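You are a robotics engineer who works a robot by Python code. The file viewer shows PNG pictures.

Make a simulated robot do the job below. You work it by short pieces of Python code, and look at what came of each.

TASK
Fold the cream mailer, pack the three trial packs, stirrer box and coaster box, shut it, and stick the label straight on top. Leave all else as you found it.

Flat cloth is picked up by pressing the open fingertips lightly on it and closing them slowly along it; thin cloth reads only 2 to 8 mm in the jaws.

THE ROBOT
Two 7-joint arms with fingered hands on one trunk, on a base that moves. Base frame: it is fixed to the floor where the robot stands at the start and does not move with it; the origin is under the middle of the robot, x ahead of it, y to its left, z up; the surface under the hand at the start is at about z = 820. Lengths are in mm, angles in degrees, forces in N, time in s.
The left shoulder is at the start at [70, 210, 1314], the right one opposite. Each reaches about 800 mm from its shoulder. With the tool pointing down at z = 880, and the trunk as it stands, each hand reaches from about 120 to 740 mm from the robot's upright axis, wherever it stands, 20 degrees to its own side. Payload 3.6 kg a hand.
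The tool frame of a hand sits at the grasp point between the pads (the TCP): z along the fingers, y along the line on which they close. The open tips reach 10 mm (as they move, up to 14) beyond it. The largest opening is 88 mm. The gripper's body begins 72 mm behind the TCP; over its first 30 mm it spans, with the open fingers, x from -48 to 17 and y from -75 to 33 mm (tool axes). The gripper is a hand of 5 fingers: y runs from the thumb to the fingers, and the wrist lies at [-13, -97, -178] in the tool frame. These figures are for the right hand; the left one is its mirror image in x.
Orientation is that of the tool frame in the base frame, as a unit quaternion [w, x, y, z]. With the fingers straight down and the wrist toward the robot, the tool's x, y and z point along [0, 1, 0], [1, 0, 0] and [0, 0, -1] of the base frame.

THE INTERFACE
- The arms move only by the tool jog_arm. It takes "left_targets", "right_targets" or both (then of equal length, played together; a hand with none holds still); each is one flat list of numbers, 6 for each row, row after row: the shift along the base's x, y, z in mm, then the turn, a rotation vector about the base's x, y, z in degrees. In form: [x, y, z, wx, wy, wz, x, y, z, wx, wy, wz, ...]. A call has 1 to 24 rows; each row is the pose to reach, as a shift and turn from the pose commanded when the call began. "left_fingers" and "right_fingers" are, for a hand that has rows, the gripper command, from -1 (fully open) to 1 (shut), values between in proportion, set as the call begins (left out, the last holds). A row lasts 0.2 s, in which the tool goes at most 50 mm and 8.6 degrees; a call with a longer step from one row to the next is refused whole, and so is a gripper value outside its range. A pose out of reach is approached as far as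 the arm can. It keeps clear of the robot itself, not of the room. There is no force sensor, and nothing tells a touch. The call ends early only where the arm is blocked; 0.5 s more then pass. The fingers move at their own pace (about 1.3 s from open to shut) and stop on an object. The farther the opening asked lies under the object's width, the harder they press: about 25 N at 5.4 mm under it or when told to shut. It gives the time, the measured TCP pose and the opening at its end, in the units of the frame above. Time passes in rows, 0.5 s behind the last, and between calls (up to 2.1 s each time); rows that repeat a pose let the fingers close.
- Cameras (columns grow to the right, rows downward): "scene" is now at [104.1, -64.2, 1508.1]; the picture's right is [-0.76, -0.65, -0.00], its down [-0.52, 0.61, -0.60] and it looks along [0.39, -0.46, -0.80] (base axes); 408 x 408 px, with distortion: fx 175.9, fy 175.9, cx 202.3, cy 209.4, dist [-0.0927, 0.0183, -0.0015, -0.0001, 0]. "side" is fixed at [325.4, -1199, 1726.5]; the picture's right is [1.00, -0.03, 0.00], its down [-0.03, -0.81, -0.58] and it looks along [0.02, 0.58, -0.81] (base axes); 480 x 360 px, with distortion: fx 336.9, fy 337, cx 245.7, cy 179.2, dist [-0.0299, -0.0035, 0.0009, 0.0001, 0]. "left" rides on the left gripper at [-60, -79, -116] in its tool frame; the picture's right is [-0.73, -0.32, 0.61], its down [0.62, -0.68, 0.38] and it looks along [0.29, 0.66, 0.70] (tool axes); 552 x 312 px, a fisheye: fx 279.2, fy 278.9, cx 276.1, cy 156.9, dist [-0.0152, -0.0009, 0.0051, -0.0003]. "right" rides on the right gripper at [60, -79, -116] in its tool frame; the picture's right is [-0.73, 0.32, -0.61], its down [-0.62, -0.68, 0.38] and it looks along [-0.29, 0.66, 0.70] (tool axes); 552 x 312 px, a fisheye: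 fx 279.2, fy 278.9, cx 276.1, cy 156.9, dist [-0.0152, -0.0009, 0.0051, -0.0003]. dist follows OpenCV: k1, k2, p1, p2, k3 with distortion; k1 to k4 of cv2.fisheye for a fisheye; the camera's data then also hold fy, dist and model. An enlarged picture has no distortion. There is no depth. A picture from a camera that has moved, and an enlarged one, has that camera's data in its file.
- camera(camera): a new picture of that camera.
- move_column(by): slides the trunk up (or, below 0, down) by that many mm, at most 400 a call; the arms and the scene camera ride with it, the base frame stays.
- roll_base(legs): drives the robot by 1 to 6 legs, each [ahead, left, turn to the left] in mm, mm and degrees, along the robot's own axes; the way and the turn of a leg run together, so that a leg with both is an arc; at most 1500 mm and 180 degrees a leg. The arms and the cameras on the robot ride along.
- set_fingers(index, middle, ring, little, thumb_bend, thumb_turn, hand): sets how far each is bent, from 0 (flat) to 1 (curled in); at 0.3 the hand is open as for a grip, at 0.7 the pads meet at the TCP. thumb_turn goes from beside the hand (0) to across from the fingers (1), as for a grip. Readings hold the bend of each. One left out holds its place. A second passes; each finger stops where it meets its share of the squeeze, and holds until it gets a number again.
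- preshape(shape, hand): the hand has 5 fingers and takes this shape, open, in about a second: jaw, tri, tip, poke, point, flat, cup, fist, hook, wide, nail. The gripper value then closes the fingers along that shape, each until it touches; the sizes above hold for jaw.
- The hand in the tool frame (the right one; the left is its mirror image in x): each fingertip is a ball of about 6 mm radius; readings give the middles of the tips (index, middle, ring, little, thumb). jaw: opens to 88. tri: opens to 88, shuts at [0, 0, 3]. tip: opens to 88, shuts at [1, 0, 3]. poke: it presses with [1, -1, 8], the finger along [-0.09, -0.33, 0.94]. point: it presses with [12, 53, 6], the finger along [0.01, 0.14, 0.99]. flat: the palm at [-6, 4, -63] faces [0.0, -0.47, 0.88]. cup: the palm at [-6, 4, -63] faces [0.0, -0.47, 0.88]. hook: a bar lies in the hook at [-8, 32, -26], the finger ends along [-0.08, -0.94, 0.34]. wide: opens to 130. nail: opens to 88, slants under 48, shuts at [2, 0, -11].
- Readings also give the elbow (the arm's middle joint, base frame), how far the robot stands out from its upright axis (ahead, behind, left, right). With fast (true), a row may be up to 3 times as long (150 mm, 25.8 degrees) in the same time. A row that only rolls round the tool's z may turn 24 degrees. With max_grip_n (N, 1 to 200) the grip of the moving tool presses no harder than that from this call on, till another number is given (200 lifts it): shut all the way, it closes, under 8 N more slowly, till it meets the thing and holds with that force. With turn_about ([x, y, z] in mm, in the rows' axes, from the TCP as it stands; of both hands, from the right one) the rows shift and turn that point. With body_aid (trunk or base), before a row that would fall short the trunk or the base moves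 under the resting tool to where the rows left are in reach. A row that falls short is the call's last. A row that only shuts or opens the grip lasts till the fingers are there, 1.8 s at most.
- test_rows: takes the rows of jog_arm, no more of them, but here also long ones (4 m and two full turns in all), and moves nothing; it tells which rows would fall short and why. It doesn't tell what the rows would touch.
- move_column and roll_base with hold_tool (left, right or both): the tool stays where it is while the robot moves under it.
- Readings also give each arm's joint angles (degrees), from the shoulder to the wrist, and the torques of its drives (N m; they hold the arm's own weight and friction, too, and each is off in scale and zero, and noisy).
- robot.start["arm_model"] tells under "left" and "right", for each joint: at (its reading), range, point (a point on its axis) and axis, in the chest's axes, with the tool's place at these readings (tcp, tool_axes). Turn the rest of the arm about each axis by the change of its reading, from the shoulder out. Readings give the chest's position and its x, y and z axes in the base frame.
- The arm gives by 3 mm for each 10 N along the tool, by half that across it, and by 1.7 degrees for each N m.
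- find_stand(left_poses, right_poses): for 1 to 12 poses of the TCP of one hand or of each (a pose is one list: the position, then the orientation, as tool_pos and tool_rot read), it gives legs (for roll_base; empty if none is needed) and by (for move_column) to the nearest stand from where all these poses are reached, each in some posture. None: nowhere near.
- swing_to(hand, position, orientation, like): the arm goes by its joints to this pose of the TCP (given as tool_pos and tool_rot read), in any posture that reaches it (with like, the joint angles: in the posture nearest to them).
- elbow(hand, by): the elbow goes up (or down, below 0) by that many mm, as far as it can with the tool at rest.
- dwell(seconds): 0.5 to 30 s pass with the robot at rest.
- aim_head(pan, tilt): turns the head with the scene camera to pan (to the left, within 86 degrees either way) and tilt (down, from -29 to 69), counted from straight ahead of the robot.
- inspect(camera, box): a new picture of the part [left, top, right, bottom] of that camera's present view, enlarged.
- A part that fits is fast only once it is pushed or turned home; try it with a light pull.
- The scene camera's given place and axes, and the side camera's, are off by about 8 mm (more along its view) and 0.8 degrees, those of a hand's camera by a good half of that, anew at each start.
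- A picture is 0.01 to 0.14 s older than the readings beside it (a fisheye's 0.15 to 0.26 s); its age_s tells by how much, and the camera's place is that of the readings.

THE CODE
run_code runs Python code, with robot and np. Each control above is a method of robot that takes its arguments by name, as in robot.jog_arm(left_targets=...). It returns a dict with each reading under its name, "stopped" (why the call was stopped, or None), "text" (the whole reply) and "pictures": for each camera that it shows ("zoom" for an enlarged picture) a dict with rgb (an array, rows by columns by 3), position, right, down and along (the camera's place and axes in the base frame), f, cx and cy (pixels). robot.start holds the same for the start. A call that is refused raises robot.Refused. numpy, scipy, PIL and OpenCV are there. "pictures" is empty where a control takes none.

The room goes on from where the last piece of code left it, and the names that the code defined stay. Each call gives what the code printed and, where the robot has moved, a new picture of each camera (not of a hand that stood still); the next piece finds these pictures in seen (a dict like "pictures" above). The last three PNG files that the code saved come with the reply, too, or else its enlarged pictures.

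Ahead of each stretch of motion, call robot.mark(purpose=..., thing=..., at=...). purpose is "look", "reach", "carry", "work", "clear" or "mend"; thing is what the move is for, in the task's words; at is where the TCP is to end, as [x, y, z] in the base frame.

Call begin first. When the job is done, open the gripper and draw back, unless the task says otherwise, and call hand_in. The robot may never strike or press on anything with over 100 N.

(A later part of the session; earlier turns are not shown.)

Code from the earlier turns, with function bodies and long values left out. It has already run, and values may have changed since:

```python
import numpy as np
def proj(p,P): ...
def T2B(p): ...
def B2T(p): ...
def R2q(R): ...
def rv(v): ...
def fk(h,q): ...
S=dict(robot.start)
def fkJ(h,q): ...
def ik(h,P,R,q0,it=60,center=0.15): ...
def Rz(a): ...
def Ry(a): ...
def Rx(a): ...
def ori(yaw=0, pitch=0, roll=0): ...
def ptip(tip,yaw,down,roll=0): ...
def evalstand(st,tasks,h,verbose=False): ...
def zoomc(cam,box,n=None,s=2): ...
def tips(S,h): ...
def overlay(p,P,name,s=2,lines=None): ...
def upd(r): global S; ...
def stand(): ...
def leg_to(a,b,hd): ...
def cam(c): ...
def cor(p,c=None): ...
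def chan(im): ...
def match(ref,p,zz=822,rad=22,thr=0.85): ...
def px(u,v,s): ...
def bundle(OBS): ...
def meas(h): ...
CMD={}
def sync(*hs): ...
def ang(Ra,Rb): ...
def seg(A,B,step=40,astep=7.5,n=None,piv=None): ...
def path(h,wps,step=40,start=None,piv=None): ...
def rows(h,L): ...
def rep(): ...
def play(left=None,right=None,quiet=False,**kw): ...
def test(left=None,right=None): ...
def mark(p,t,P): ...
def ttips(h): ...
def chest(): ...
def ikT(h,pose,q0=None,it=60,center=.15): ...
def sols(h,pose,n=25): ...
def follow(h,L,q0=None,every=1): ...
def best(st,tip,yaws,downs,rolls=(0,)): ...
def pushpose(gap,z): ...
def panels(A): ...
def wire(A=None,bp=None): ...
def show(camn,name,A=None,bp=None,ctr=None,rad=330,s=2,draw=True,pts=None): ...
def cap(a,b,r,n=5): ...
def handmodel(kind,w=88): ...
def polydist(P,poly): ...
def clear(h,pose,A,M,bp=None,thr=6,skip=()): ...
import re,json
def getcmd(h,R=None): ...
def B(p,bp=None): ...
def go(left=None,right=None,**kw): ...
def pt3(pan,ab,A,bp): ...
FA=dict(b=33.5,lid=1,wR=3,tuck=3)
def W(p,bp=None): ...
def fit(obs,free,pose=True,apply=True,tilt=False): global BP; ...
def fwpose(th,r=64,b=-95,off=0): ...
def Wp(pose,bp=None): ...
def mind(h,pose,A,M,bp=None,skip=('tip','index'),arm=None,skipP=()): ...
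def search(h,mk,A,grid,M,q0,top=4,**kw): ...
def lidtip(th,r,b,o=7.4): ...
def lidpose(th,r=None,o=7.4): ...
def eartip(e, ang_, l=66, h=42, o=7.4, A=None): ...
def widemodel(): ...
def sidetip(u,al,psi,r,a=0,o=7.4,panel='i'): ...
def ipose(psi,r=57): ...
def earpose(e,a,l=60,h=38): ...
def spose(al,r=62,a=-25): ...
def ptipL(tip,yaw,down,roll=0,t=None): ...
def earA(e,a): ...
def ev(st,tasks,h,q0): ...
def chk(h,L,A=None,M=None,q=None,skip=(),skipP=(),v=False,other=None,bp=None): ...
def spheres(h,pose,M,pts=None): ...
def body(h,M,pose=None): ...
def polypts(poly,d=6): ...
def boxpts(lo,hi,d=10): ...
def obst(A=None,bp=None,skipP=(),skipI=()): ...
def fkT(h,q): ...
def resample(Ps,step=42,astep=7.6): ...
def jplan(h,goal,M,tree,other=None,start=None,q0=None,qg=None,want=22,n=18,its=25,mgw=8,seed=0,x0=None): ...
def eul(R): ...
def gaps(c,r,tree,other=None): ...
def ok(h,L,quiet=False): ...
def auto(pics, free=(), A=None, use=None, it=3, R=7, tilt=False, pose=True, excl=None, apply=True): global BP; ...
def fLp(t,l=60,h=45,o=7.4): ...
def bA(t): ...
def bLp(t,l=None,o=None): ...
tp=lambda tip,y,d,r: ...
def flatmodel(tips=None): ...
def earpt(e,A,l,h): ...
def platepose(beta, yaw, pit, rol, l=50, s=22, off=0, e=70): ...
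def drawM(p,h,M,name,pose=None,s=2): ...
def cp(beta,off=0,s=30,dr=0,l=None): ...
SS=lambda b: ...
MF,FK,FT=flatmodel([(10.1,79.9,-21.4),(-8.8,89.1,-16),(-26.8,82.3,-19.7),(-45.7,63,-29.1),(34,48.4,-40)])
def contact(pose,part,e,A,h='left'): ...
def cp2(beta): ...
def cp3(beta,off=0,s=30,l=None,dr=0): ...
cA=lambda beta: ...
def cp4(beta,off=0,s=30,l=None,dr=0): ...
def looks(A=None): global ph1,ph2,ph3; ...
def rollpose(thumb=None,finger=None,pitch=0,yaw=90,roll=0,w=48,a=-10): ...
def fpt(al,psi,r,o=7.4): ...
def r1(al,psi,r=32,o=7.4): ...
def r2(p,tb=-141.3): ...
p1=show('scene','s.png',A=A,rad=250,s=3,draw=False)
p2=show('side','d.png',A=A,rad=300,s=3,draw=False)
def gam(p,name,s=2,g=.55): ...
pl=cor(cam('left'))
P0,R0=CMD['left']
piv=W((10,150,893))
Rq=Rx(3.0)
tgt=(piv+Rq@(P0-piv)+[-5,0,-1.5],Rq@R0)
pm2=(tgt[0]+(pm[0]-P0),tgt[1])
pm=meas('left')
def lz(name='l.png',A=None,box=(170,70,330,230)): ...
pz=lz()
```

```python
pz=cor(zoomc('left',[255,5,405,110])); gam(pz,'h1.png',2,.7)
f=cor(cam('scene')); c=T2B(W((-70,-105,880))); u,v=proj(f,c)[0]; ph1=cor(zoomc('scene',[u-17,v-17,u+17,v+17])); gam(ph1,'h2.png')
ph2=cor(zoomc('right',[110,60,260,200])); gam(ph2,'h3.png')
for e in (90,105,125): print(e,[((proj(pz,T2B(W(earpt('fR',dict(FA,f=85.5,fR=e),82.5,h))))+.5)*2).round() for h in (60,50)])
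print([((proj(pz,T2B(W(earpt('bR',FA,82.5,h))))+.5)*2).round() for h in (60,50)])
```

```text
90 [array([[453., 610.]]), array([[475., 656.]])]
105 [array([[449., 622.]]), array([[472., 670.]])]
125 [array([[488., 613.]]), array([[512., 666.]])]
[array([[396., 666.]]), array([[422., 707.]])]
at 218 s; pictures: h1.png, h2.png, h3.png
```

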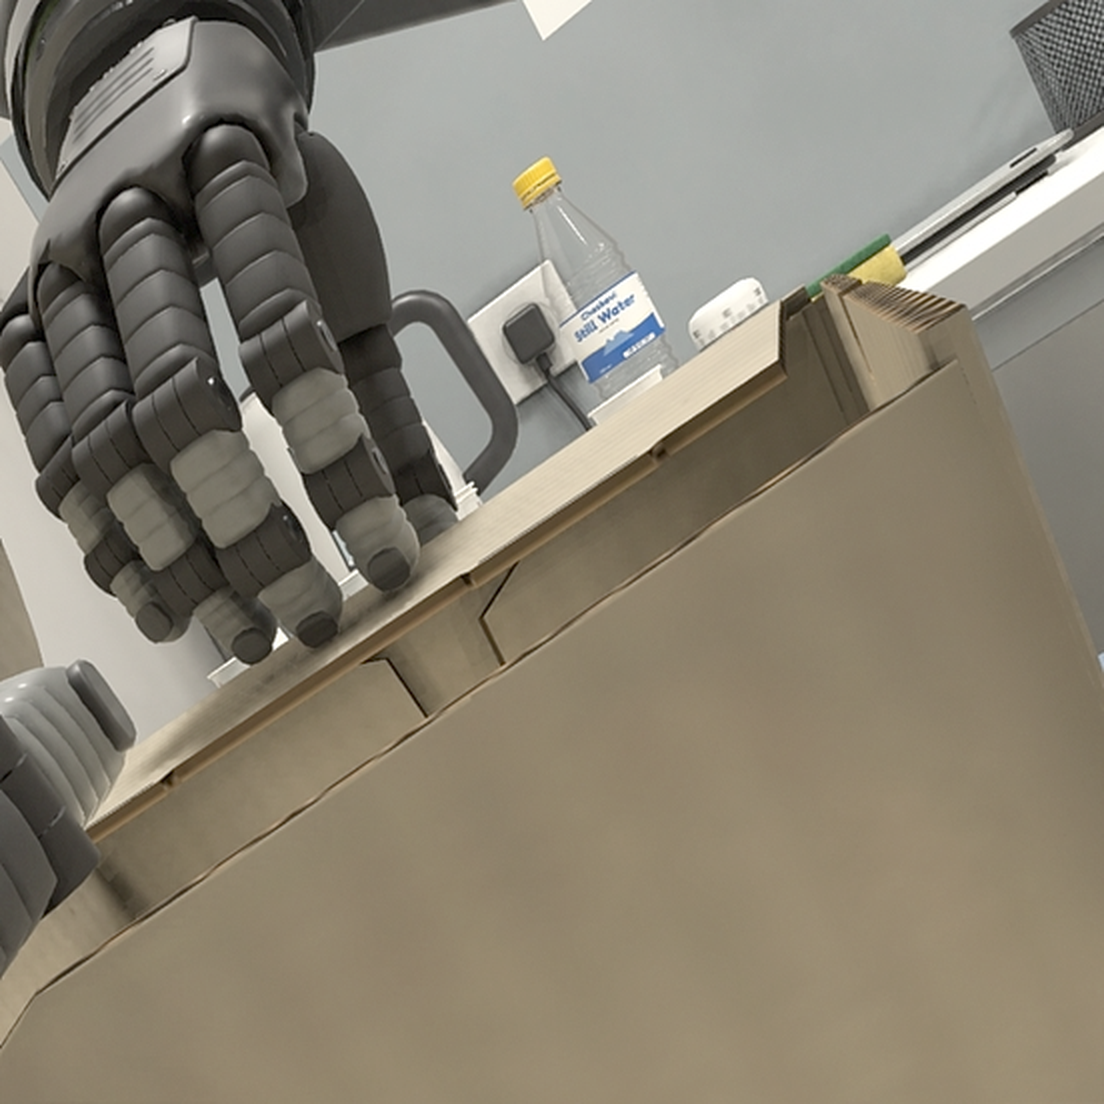

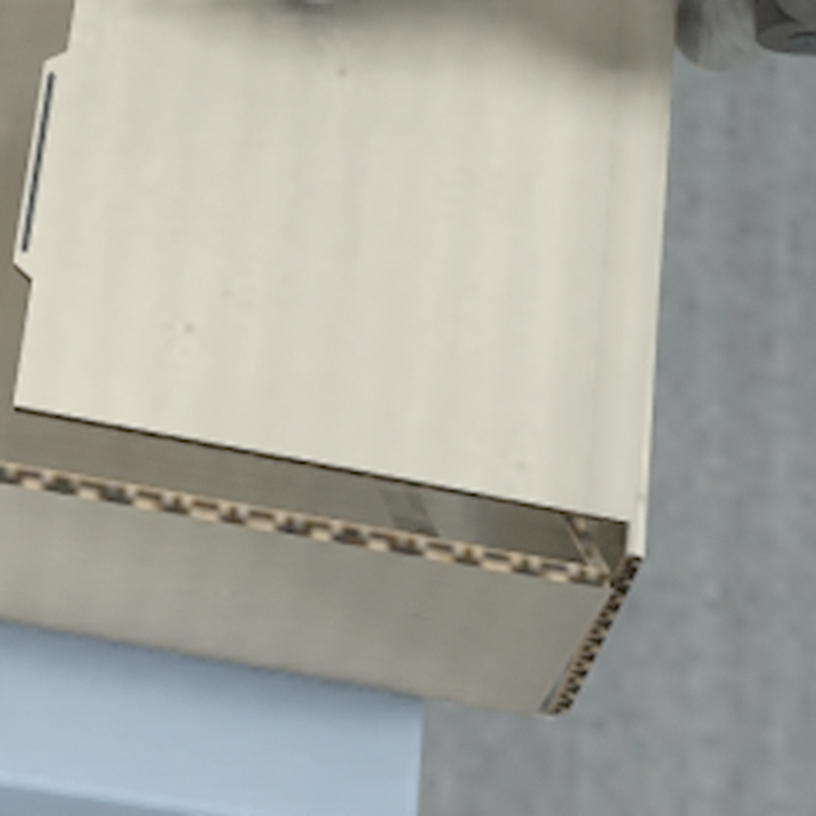

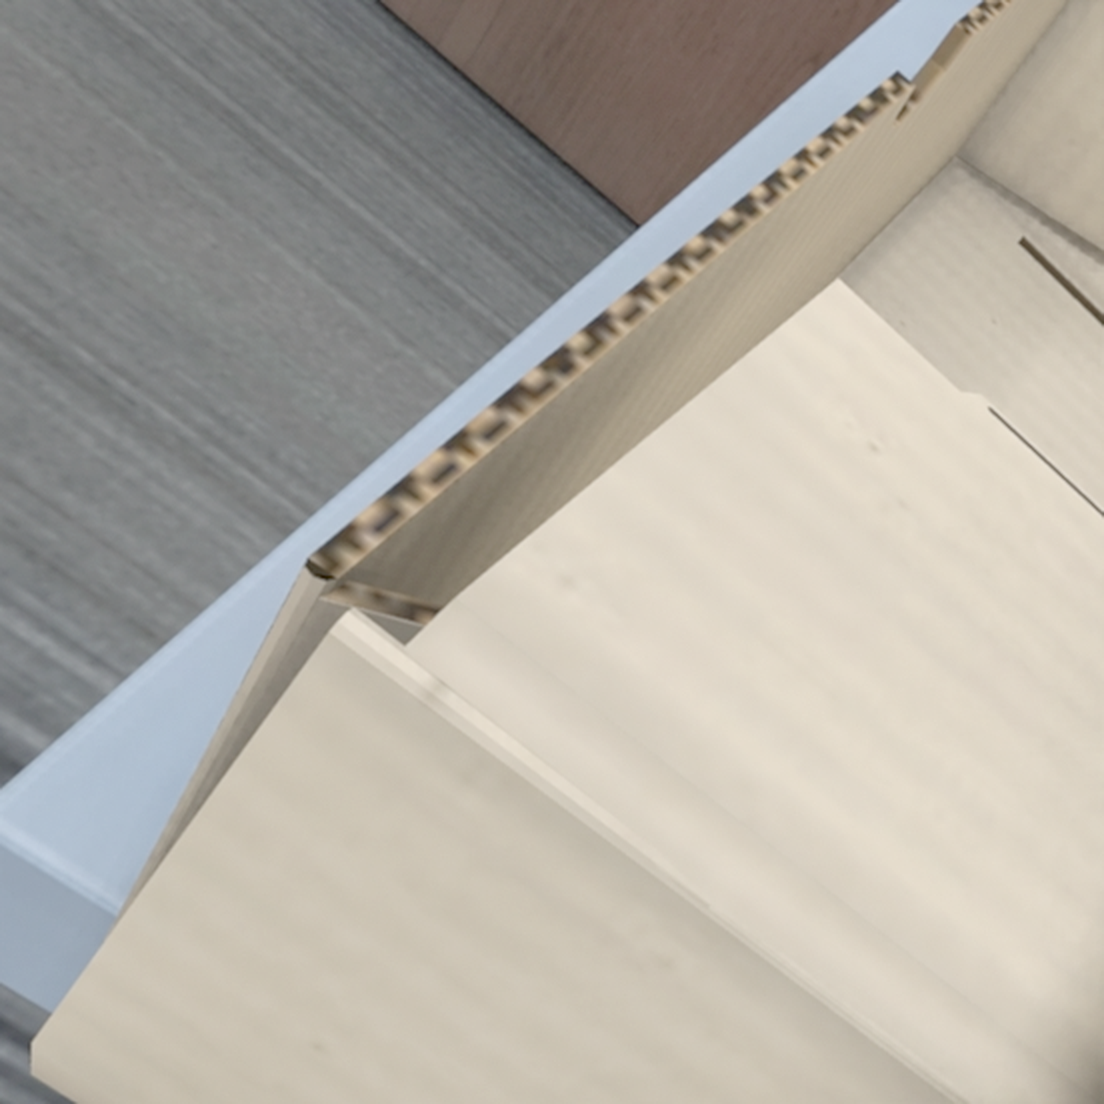

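```python
for e in (90,100,110,120): print(e,[((proj(pz,T2B(W(earpt('bR',dict(FA,bR=e),82.5,h))))+.5)*2).round() for h in (60,50)])
P0,R0=CMD['left']; piv=W((42,152,895)); Rq=Ry(-1.2)
tgt=(piv+Rq@(P0-piv)+[0,0,-0.4],Rq@R0); print('thumb dz',(piv+Rq@(W((-28,152,892))-piv))[2]-892)
tr=rollpose(thumb=(-141,65),pitch=28,a=-11)
LR=seg(CMD['right'],tr,n=5); LR=[CMD['right']]+LR
mark('mend','mailer right front ear',tr[0]); go(left=seg(CMD['left'],tgt,n=1),right=LR)
print(B(ttips('right')).round(1))
pz=cor(zoomc('left',[255,5,405,110])); gam(pz,'h1.png',2,.7)
f=cor(cam('scene')); c=T2B(W((-70,-105,880))); u,v=proj(f,c)[0]; ph1=cor(zoomc('scene',[u-17,v-17,u+17,v+17])); gam(ph1,'h2.png')
p1=show('scene','s.png',A=dict(FA,fR=90,iR=85),rad=250,s=3)
```

```text
90 [array([[396., 666.]]), array([[422., 707.]])]
100 [array([[377., 684.]]), array([[405., 726.]])]
110 [array([[348., 710.]]), array([[376., 753.]])]
120 [array([[308., 743.]]), array([[337., 787.]])]
thumb dz -1.4647093616110851
left [  6.6 -31.3 842.3] err [-1.1 -0.3  1. ] 0.1 w 80.6 q [ 24.  44. -46.  80. 128. -60. -90.] elb [-288.  195. 1037.]
right [  -9.9 -274.4  899.4] err [-1.6 -2.1 -3.6] 1.1 w 45.8 q [  7.  50. -32. 114. -82.  46. 117.] elb [-209. -645. 1040.]
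[[ -19.   -90.9  910.4]
 [  -3.8  -91.6  909.7]
 [  10.3  -92.   912.9]
 [  23.5  -94.8  922.6]
 [ -12.9 -143.8  883.7]]
at 219 s; pictures: scene, right, side, h1.png, h2.png, s.png
```

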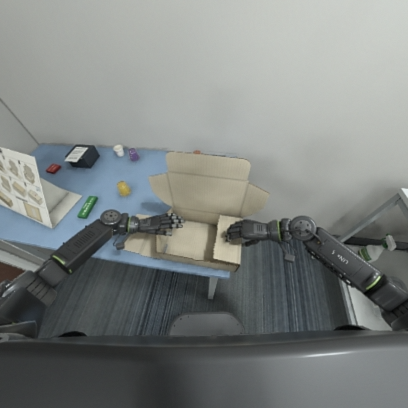

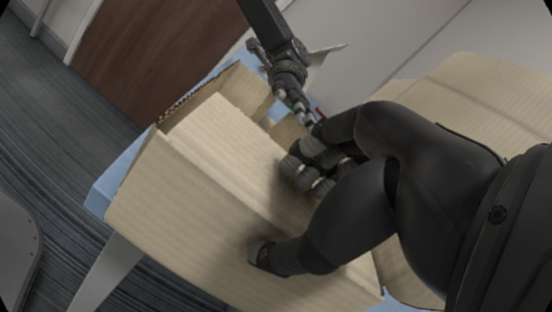

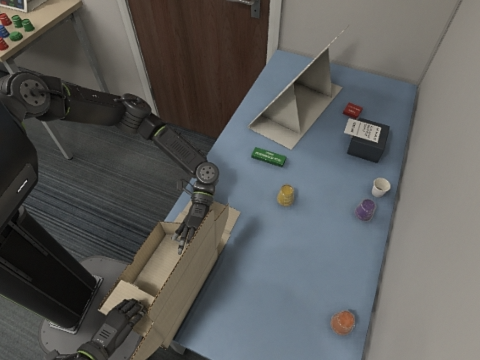

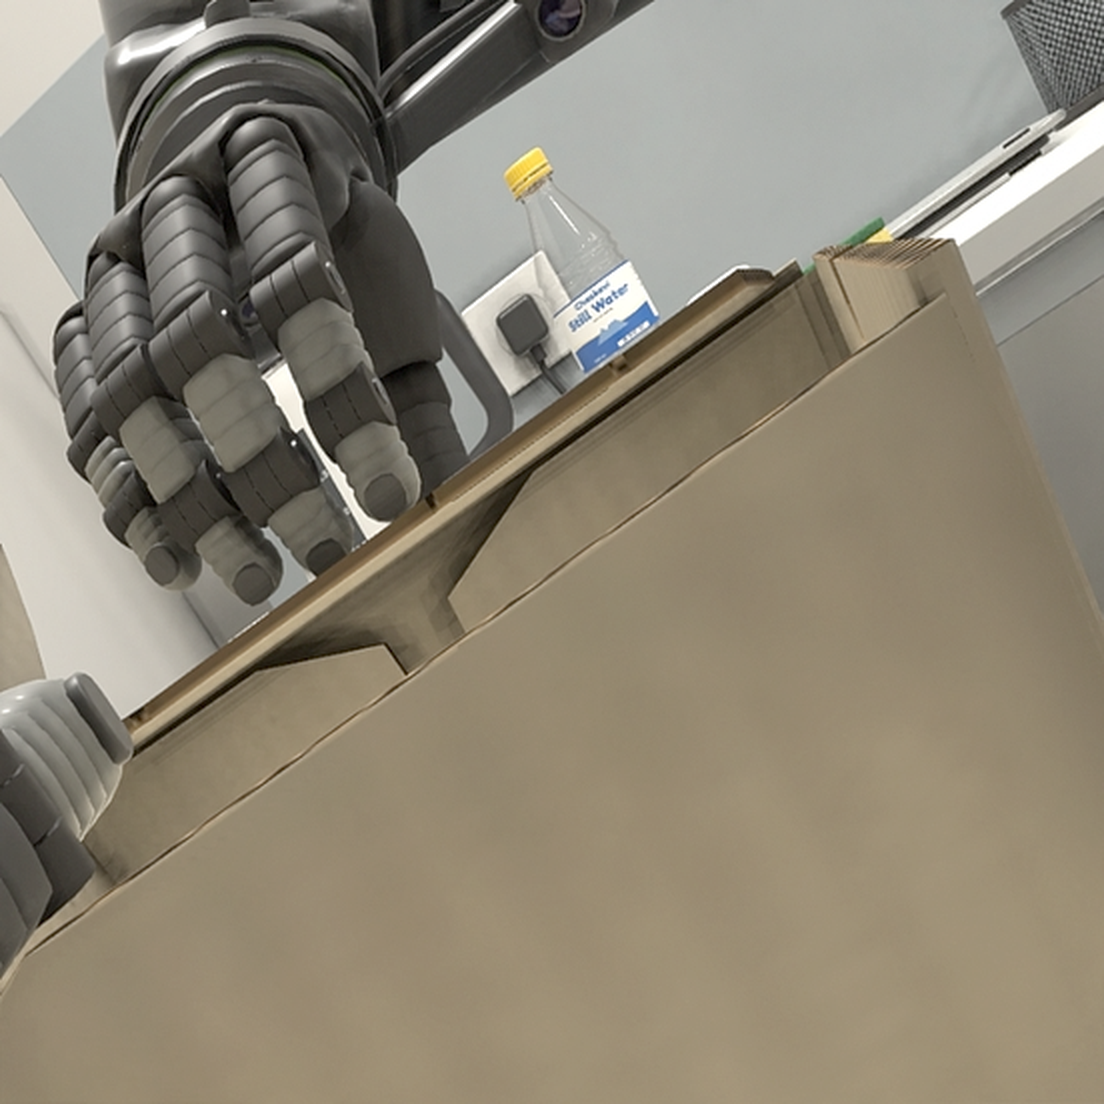

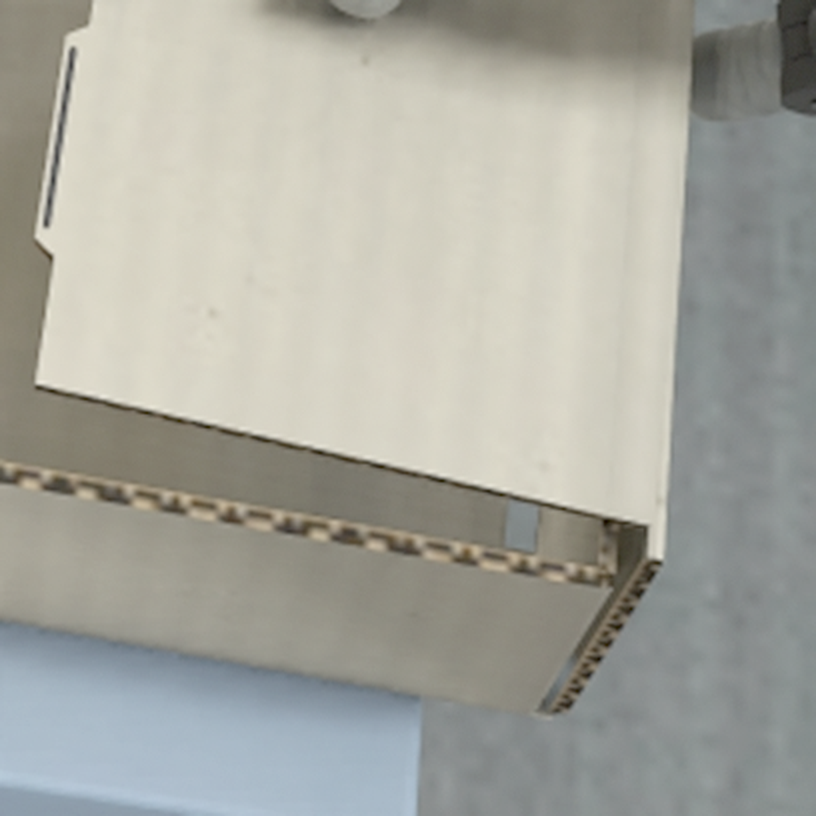

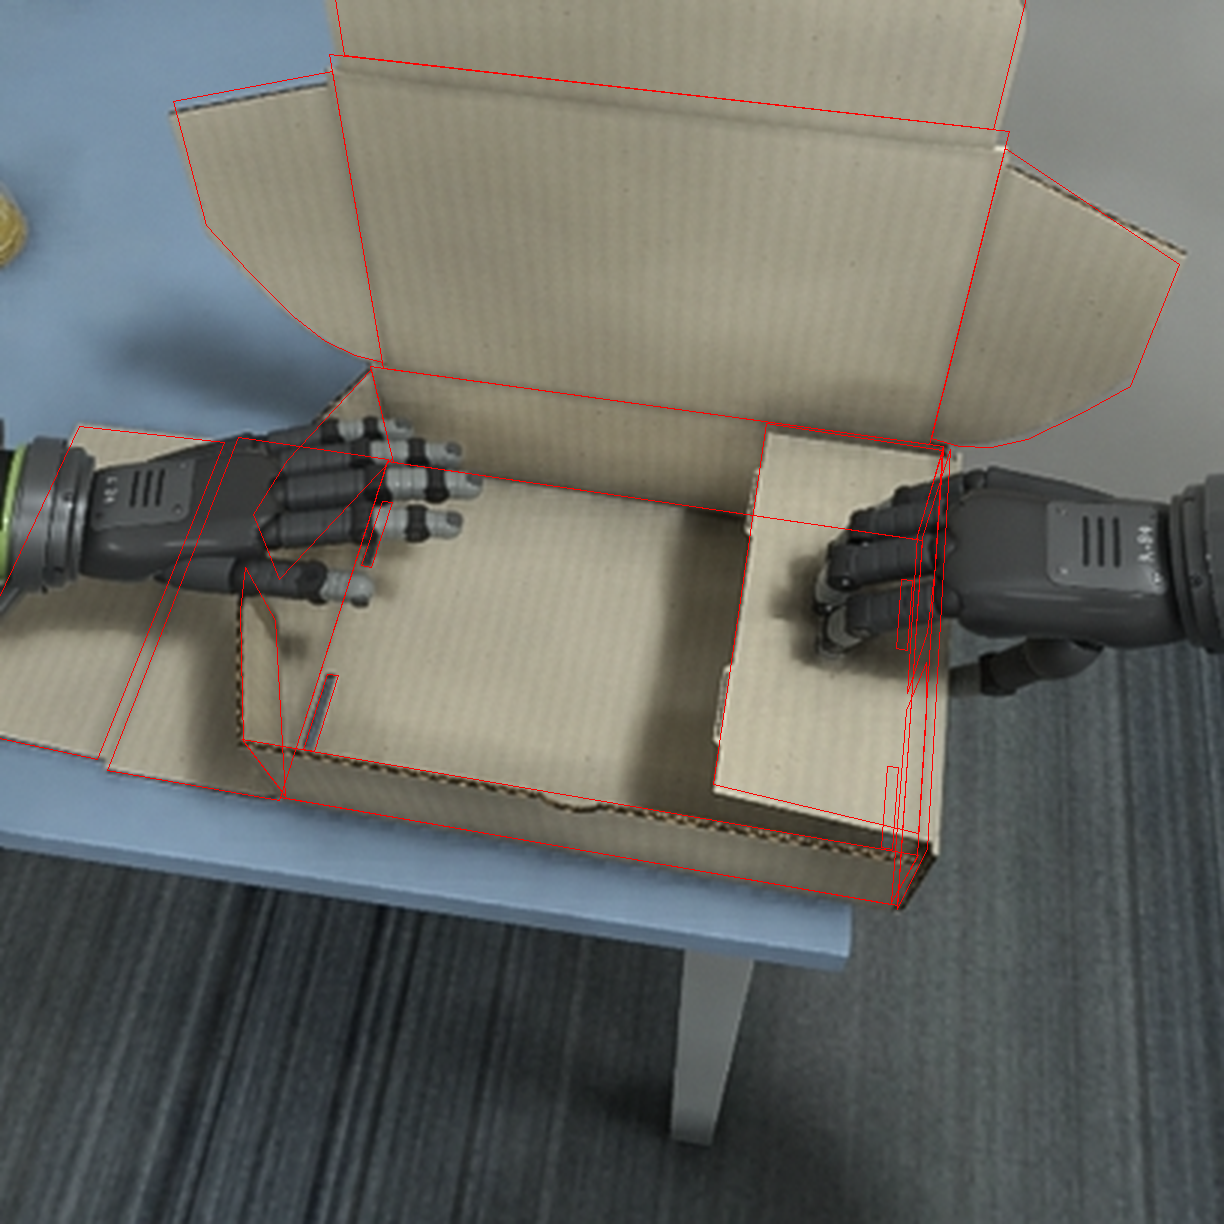

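```python
FA.update(f=85.5,fR=90,bR=90,lid=-2.5)
def r3(p,tb=-139.3): return rollpose(thumb=(tb,np.interp(p,[0,28],[52,63])),pitch=p,a=-11)
Lp2=[r3(p) for p in (27,24,21,18,15)]
mark('work','mailer right side',Lp2[-1][0]); go(right=Lp2)
print(S['right_fingertips'],B(ttips('right')).round(1))
pz=cor(zoomc('left',[255,5,405,110])); gam(pz,'h1.png',2,.7)
p1=show('scene','s.png',A=dict(FA,iR=108),rad=250,s=3)
```

```text
left [  6.6 -30.9 842.6] err [-1.   0.   1.3] 0.2 w 80.6 q [ 24.  44. -46.  80. 128. -60. -90.] elb [-284.  198. 1037.]
right [  -7.3 -268.3  885.6] err [ 0.9 -0.7 -4.2] 1.4 w 46.5 q [  15.   49.  -40.  117. -101.   52.  137.] elb [-182. -636. 1045.]
[[6.4, 29.0, 2.4], [-9.7, 30.8, 2.7], [-22.8, 29.2, -0.4], [-36.0, 31.1, -10.4], [0.3, -30.2, 2.3]] [[-1.650e+01 -8.290e+01  8.901e+02]
 [-4.000e-01 -8.110e+01  8.902e+02]
 [ 1.270e+01 -8.340e+01  8.928e+02]
 [ 2.590e+01 -8.390e+01  9.030e+02]
 [-1.040e+01 -1.405e+02  8.763e+02]]
at 221 s; pictures: scene, right, side, h1.png, s.png
```

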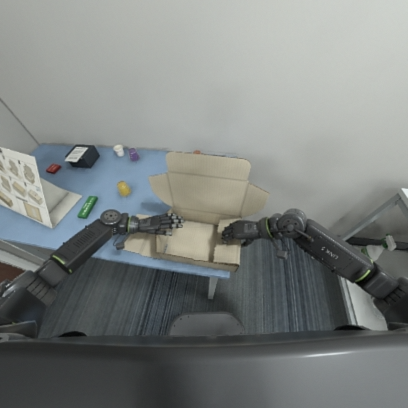

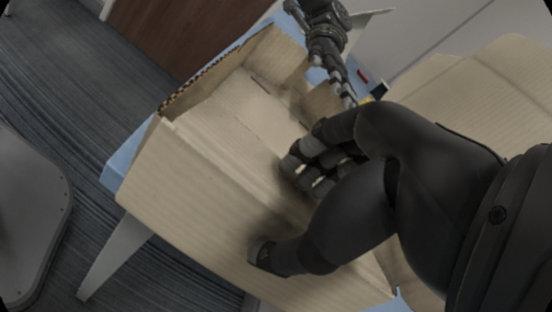

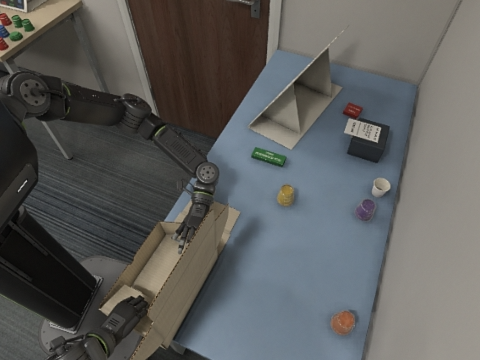

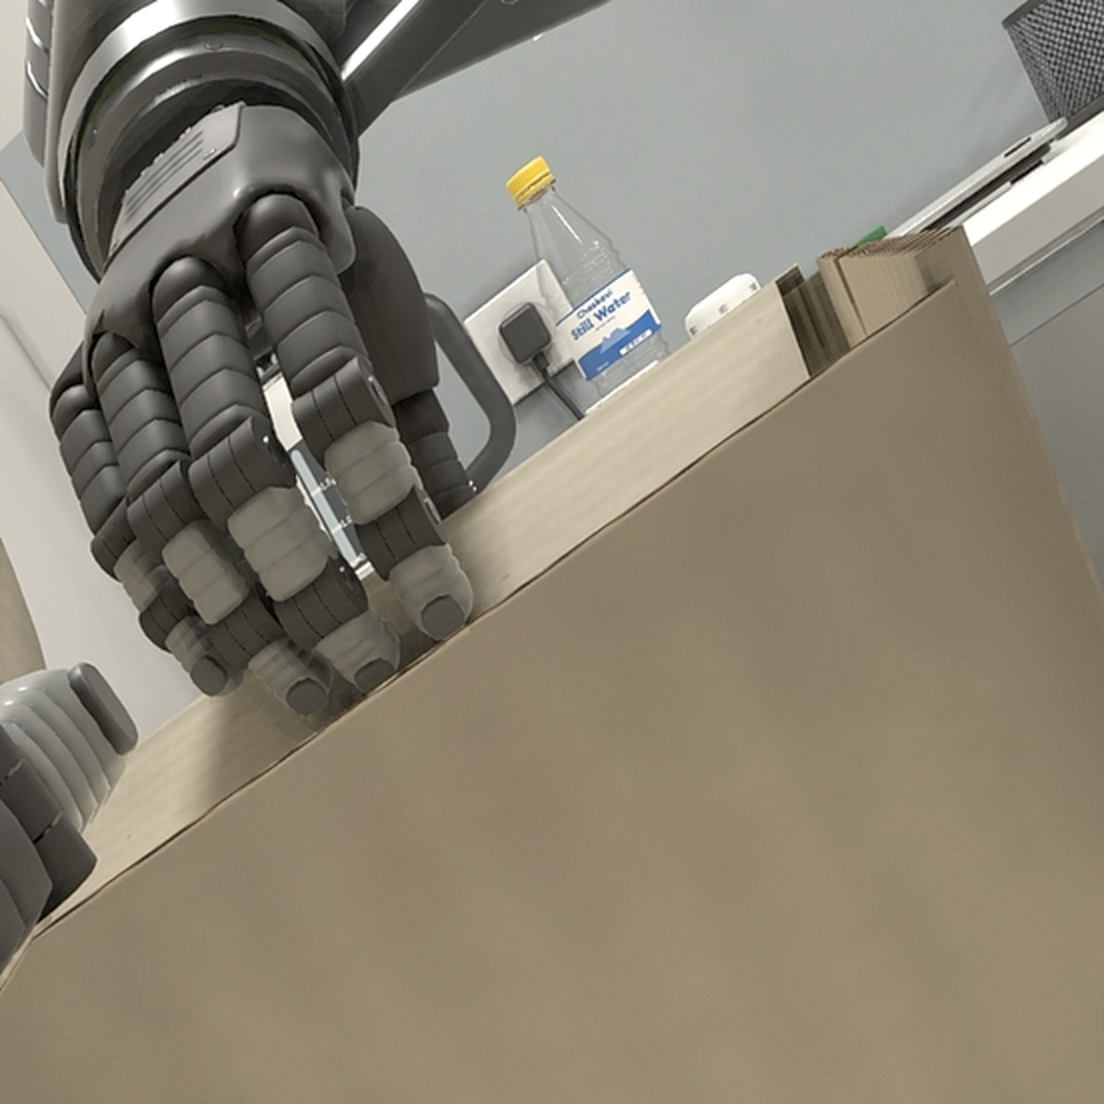

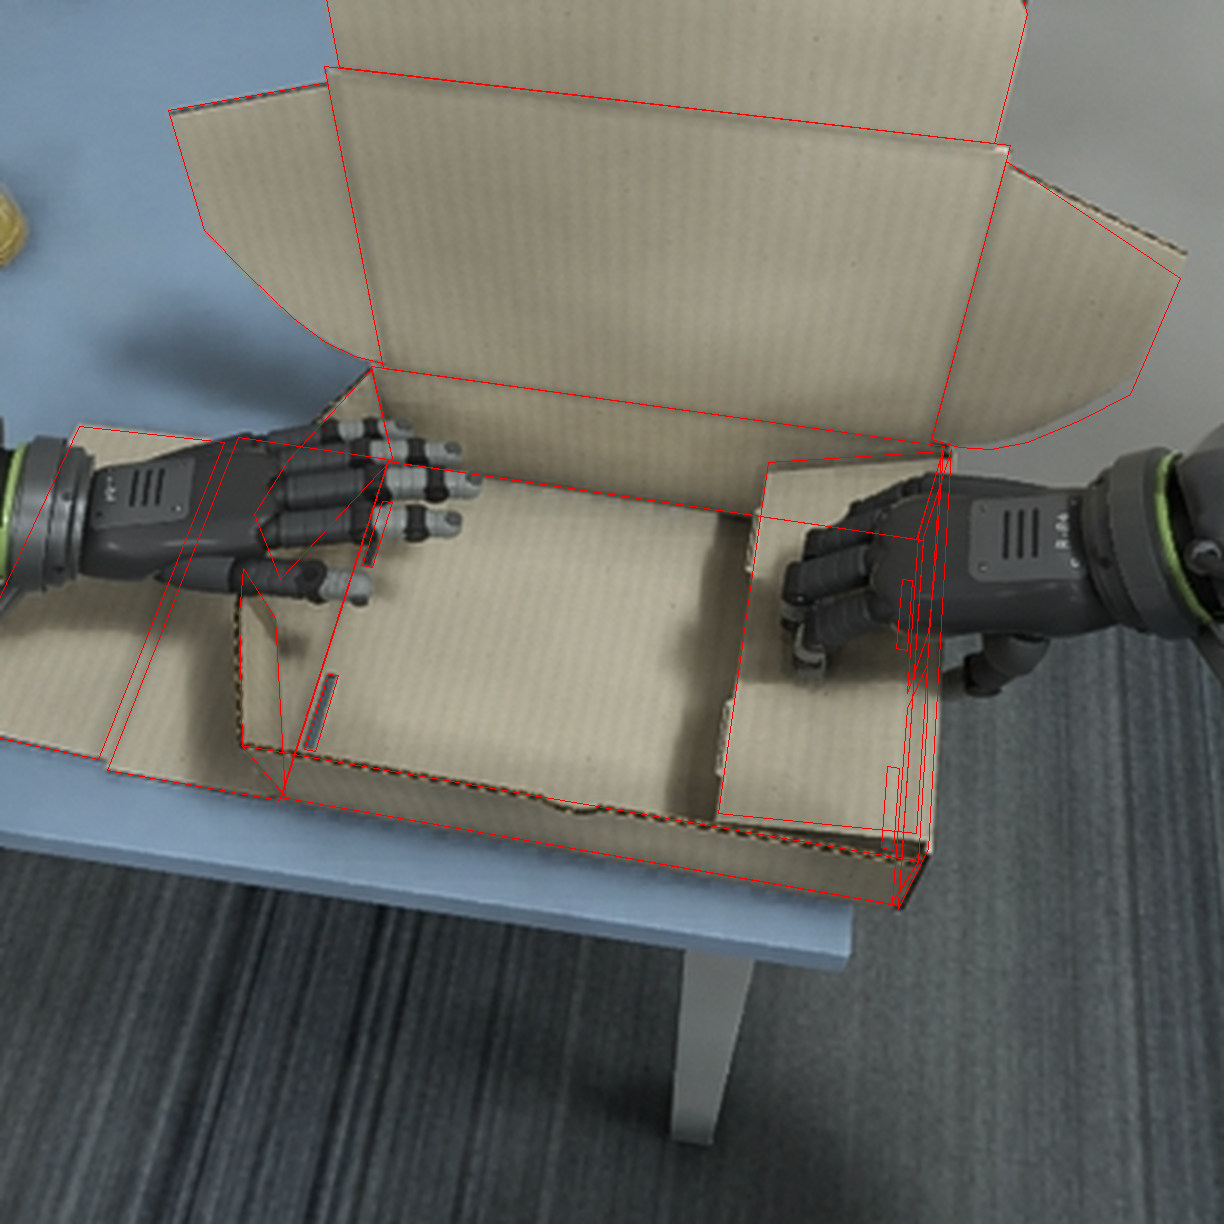

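```python
Lp2=[r3(p) for p in (11,7,3,0)]
mark('work','mailer right side',W((-11,-129,860))); go(right=Lp2,quiet=True)
print(B(ttips('right')).round(1))
Lc=seg(CMD['right'],Wp(((-11,-128.5,861),ori(90))),n=5)
go(right=Lc+[Lc[-1]]*2,right_fingers=1,max_grip_n=30)
print(S['right_fingertips'],B(ttips('right')).round(1))
p1=show('scene','s.png',A=dict(FA,iR=175),rad=250,s=3); p3=show('right','r.png',draw=False)
f=cor(cam('scene')); c=T2B(W((0,-115,860))); u,v=proj(f,c)[0]; ph1=cor(zoomc('scene',[u-30,v-30,u+30,v+30])); gam(ph1,'h2.png',2,.7)
```

```text
[[ -19.8  -81.2  869.7]
 [  -3.7  -81.6  867.4]
 [   9.4  -81.   872.2]
 [  22.8  -79.   882.1]
 [ -13.9 -140.4  870.9]]
left [  6.2 -31.6 843.4] err [-1.5 -0.6  2.1] 0.3 w 80.6 q [ 24.  44. -46.  80. 128. -60. -91.] elb [-287.  195. 1037.]
right [  -9.1 -288.2  857.5] err [-0.4 -3.1 -3.5] 1.3 w 25.1 q [  21.   47.  -47.  116. -114.   62.  148.] elb [-163. -623. 1044.]
[[5.0, 16.7, 3.2], [-8.7, 17.7, 3.1], [-23.7, 19.4, 0.4], [-35.8, 15.7, -10.2], [0.1, -16.4, 1.2]] [[ -16.3 -114.9  854. ]
 [  -2.6 -114.   854. ]
 [  12.4 -112.3  856.5]
 [  24.6 -115.8  867. ]
 [ -11.5 -148.   856.6]]
at 225 s; pictures: scene, right, side, s.png, r.png, h2.png
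```

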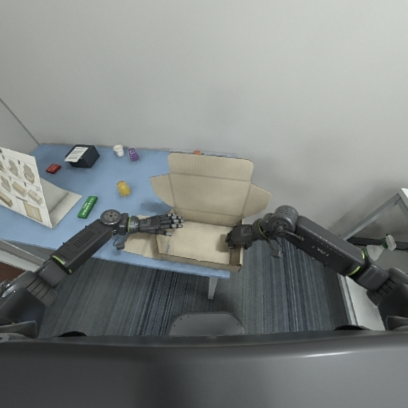

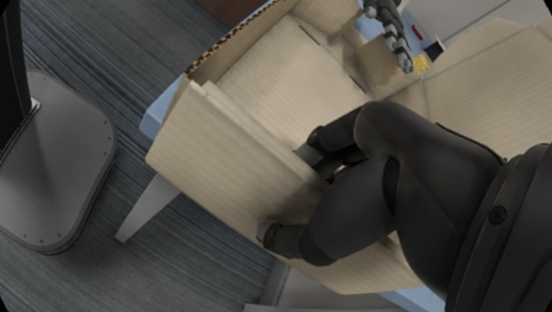

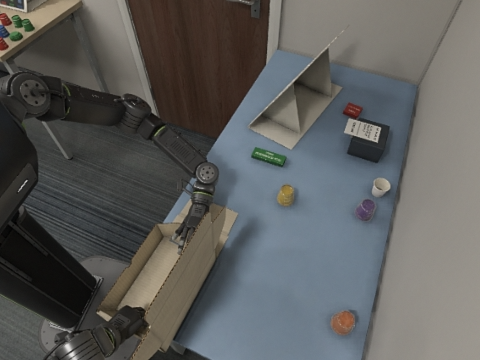

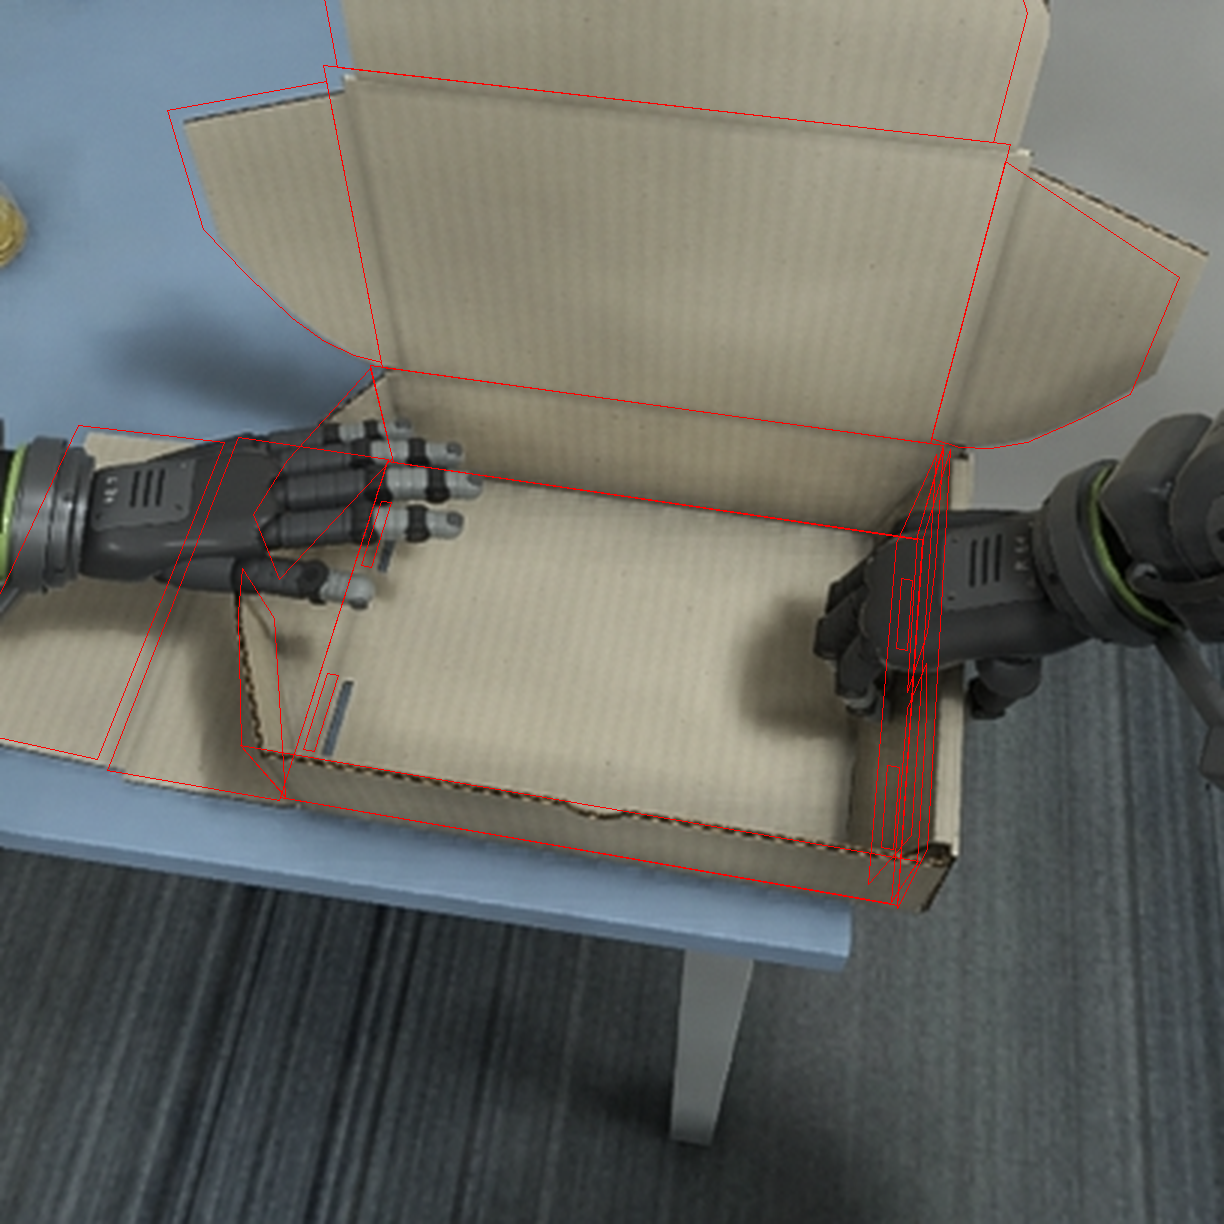

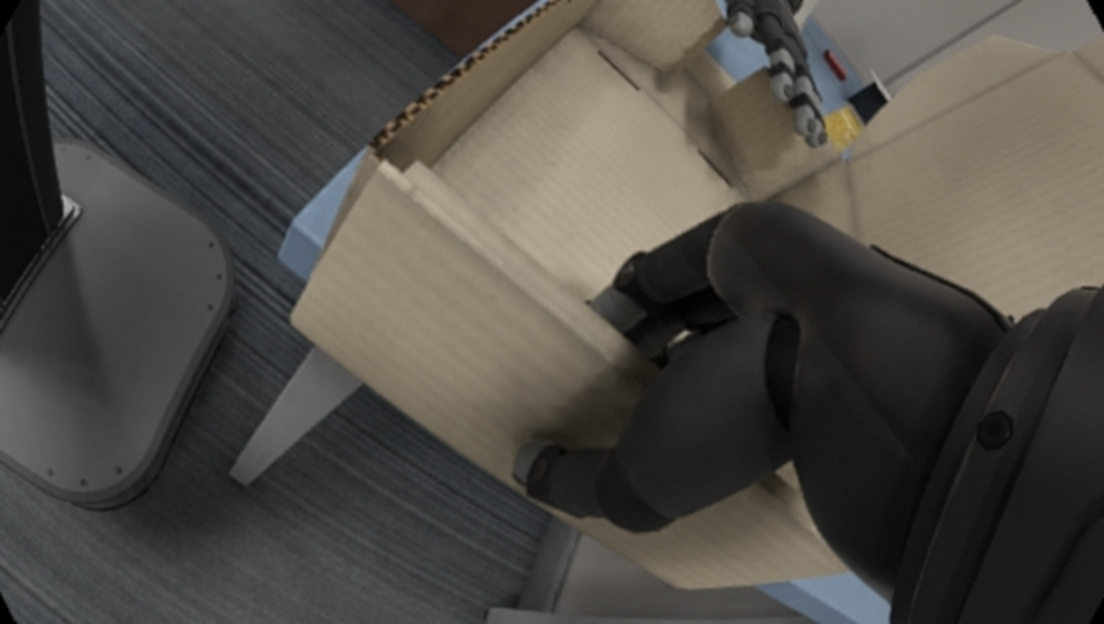

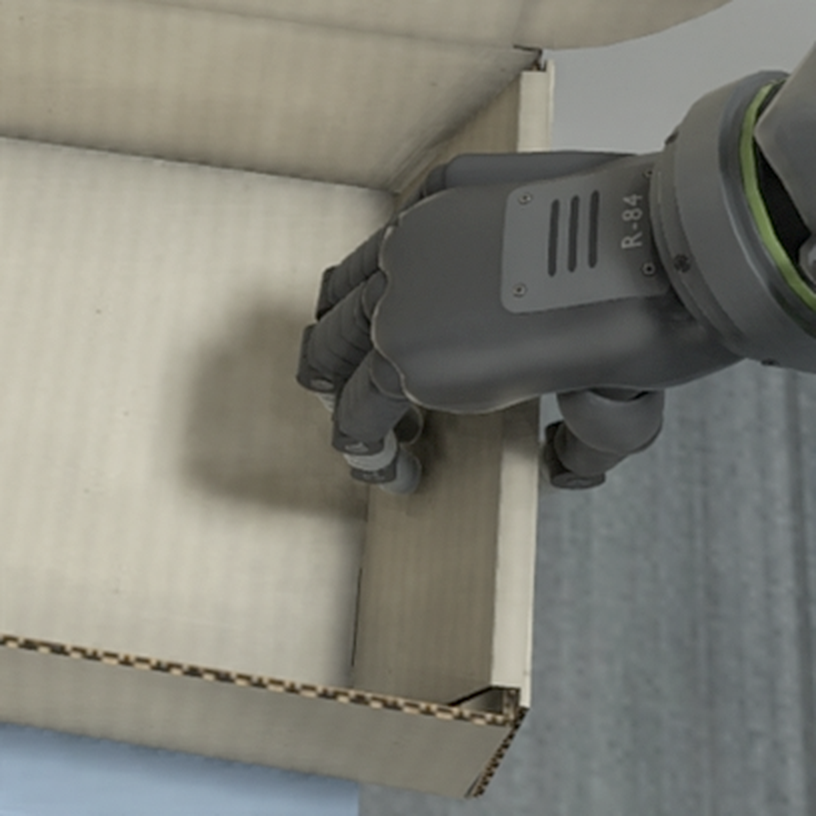

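```python
def nowtips(h):
    t=robot.test_rows(**{h+'_targets':[0.]*6})['text']; return B2T(np.array(json.loads(re.search(r'\[\[.*\]\]',t).group(0))))
print(B(nowtips('right')).round(1))
f=cor(cam('scene')); c=T2B(W((0,-125,860))); u,v=proj(f,c)[0]; ph1=cor(zoomc('scene',[u-30,v-30,u+30,v+30])); gam(ph1,'h2.png',2,.7)
c=T2B(W((-55,-125,850))); u,v=proj(f,c)[0]; ph2=cor(zoomc('scene',[u-14,v-14,u+14,v+14])); gam(ph2,'h3.png',2,.7)
print(S['right_joint torques'],S['right_bend'])
```

```text
[[ -16.8 -112.6  853. ]
 [  -2.9 -111.2  853. ]
 [  10.9 -109.8  856. ]
 [  23.9 -113.4  866. ]
 [ -12.6 -145.2  855. ]]
[8.4, 4.13, 6.5, 3.21, 0.22, -0.88, -0.05] [0.6, 0.59, 0.58, 0.63, 0.58, 1.0]
at 225 s; pictures: scene, side, h2.png, h3.png
```

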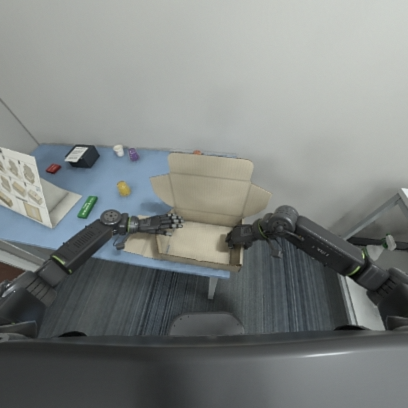

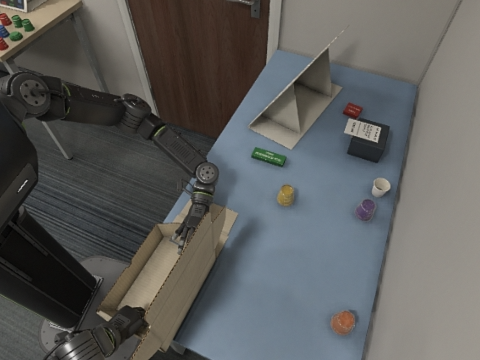

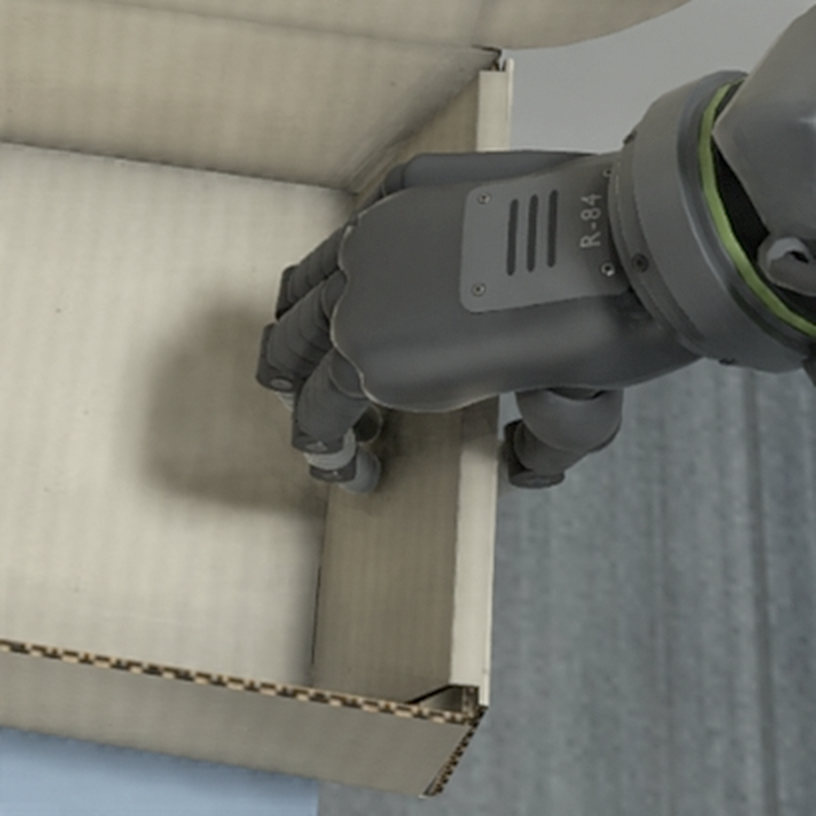

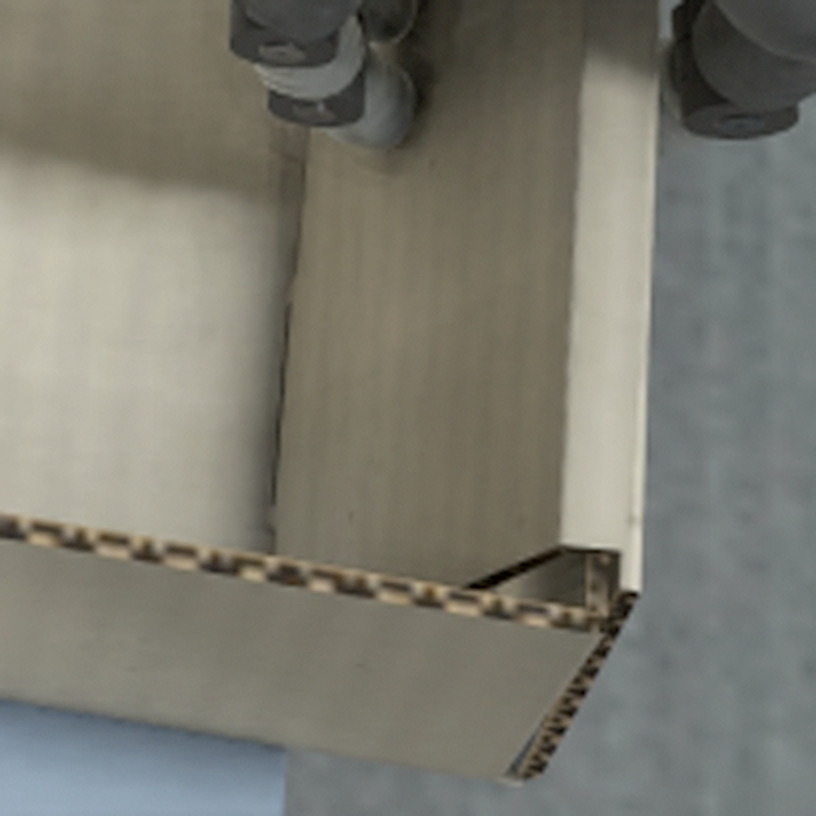

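```python
mark('work','mailer right side',CMD['right'][0])
tg=(CMD['right'][0]+[0,2,0],CMD['right'][1])
go(right=[tg]*5,right_fingers=1,max_grip_n=60)
print(S['right_fingertips'],B(ttips('right')).round(1),S['right_bend'],S['right_joint torques'])
f=cor(cam('scene')); c=T2B(W((0,-125,860))); u,v=proj(f,c)[0]; ph1=cor(zoomc('scene',[u-30,v-30,u+30,v+30])); gam(ph1,'h2.png',2,.7)
c=T2B(W((-55,-125,850))); u,v=proj(f,c)[0]; ph2=cor(zoomc('scene',[u-14,v-14,u+14,v+14])); gam(ph2,'h3.png',2,.7)
```

```text
left [  5.9 -31.5 842.9] err [-1.8 -0.5  1.6] 0.2 w 80.6 q [ 24.  44. -46.  80. 128. -60. -91.] elb [-290.  196. 1038.]
right [ -10.1 -287.1  857.6] err [-1.4 -4.  -3.4] 1.2 w 18.9 q [  22.   47.  -47.  116. -114.   62.  148.] elb [-163. -623. 1042.]
[[5.3, 15.1, 3.6], [-9.2, 15.7, 3.5], [-22.8, 15.9, 0.0], [-35.4, 13.8, -10.0], [-0.4, -15.0, 2.4]] [[ -17.6 -115.5  853.8]
 [  -3.1 -114.9  853.7]
 [  10.5 -114.7  857.1]
 [  23.2 -116.7  867.1]
 [ -12.  -145.6  855.5]] [0.62, 0.61, 0.62, 0.65, 0.6, 1.0] [6.86, 4.45, 5.62, 2.68, 0.14, -0.75, 0.0]
at 226 s; pictures: scene, right, side, h2.png, h3.png
```

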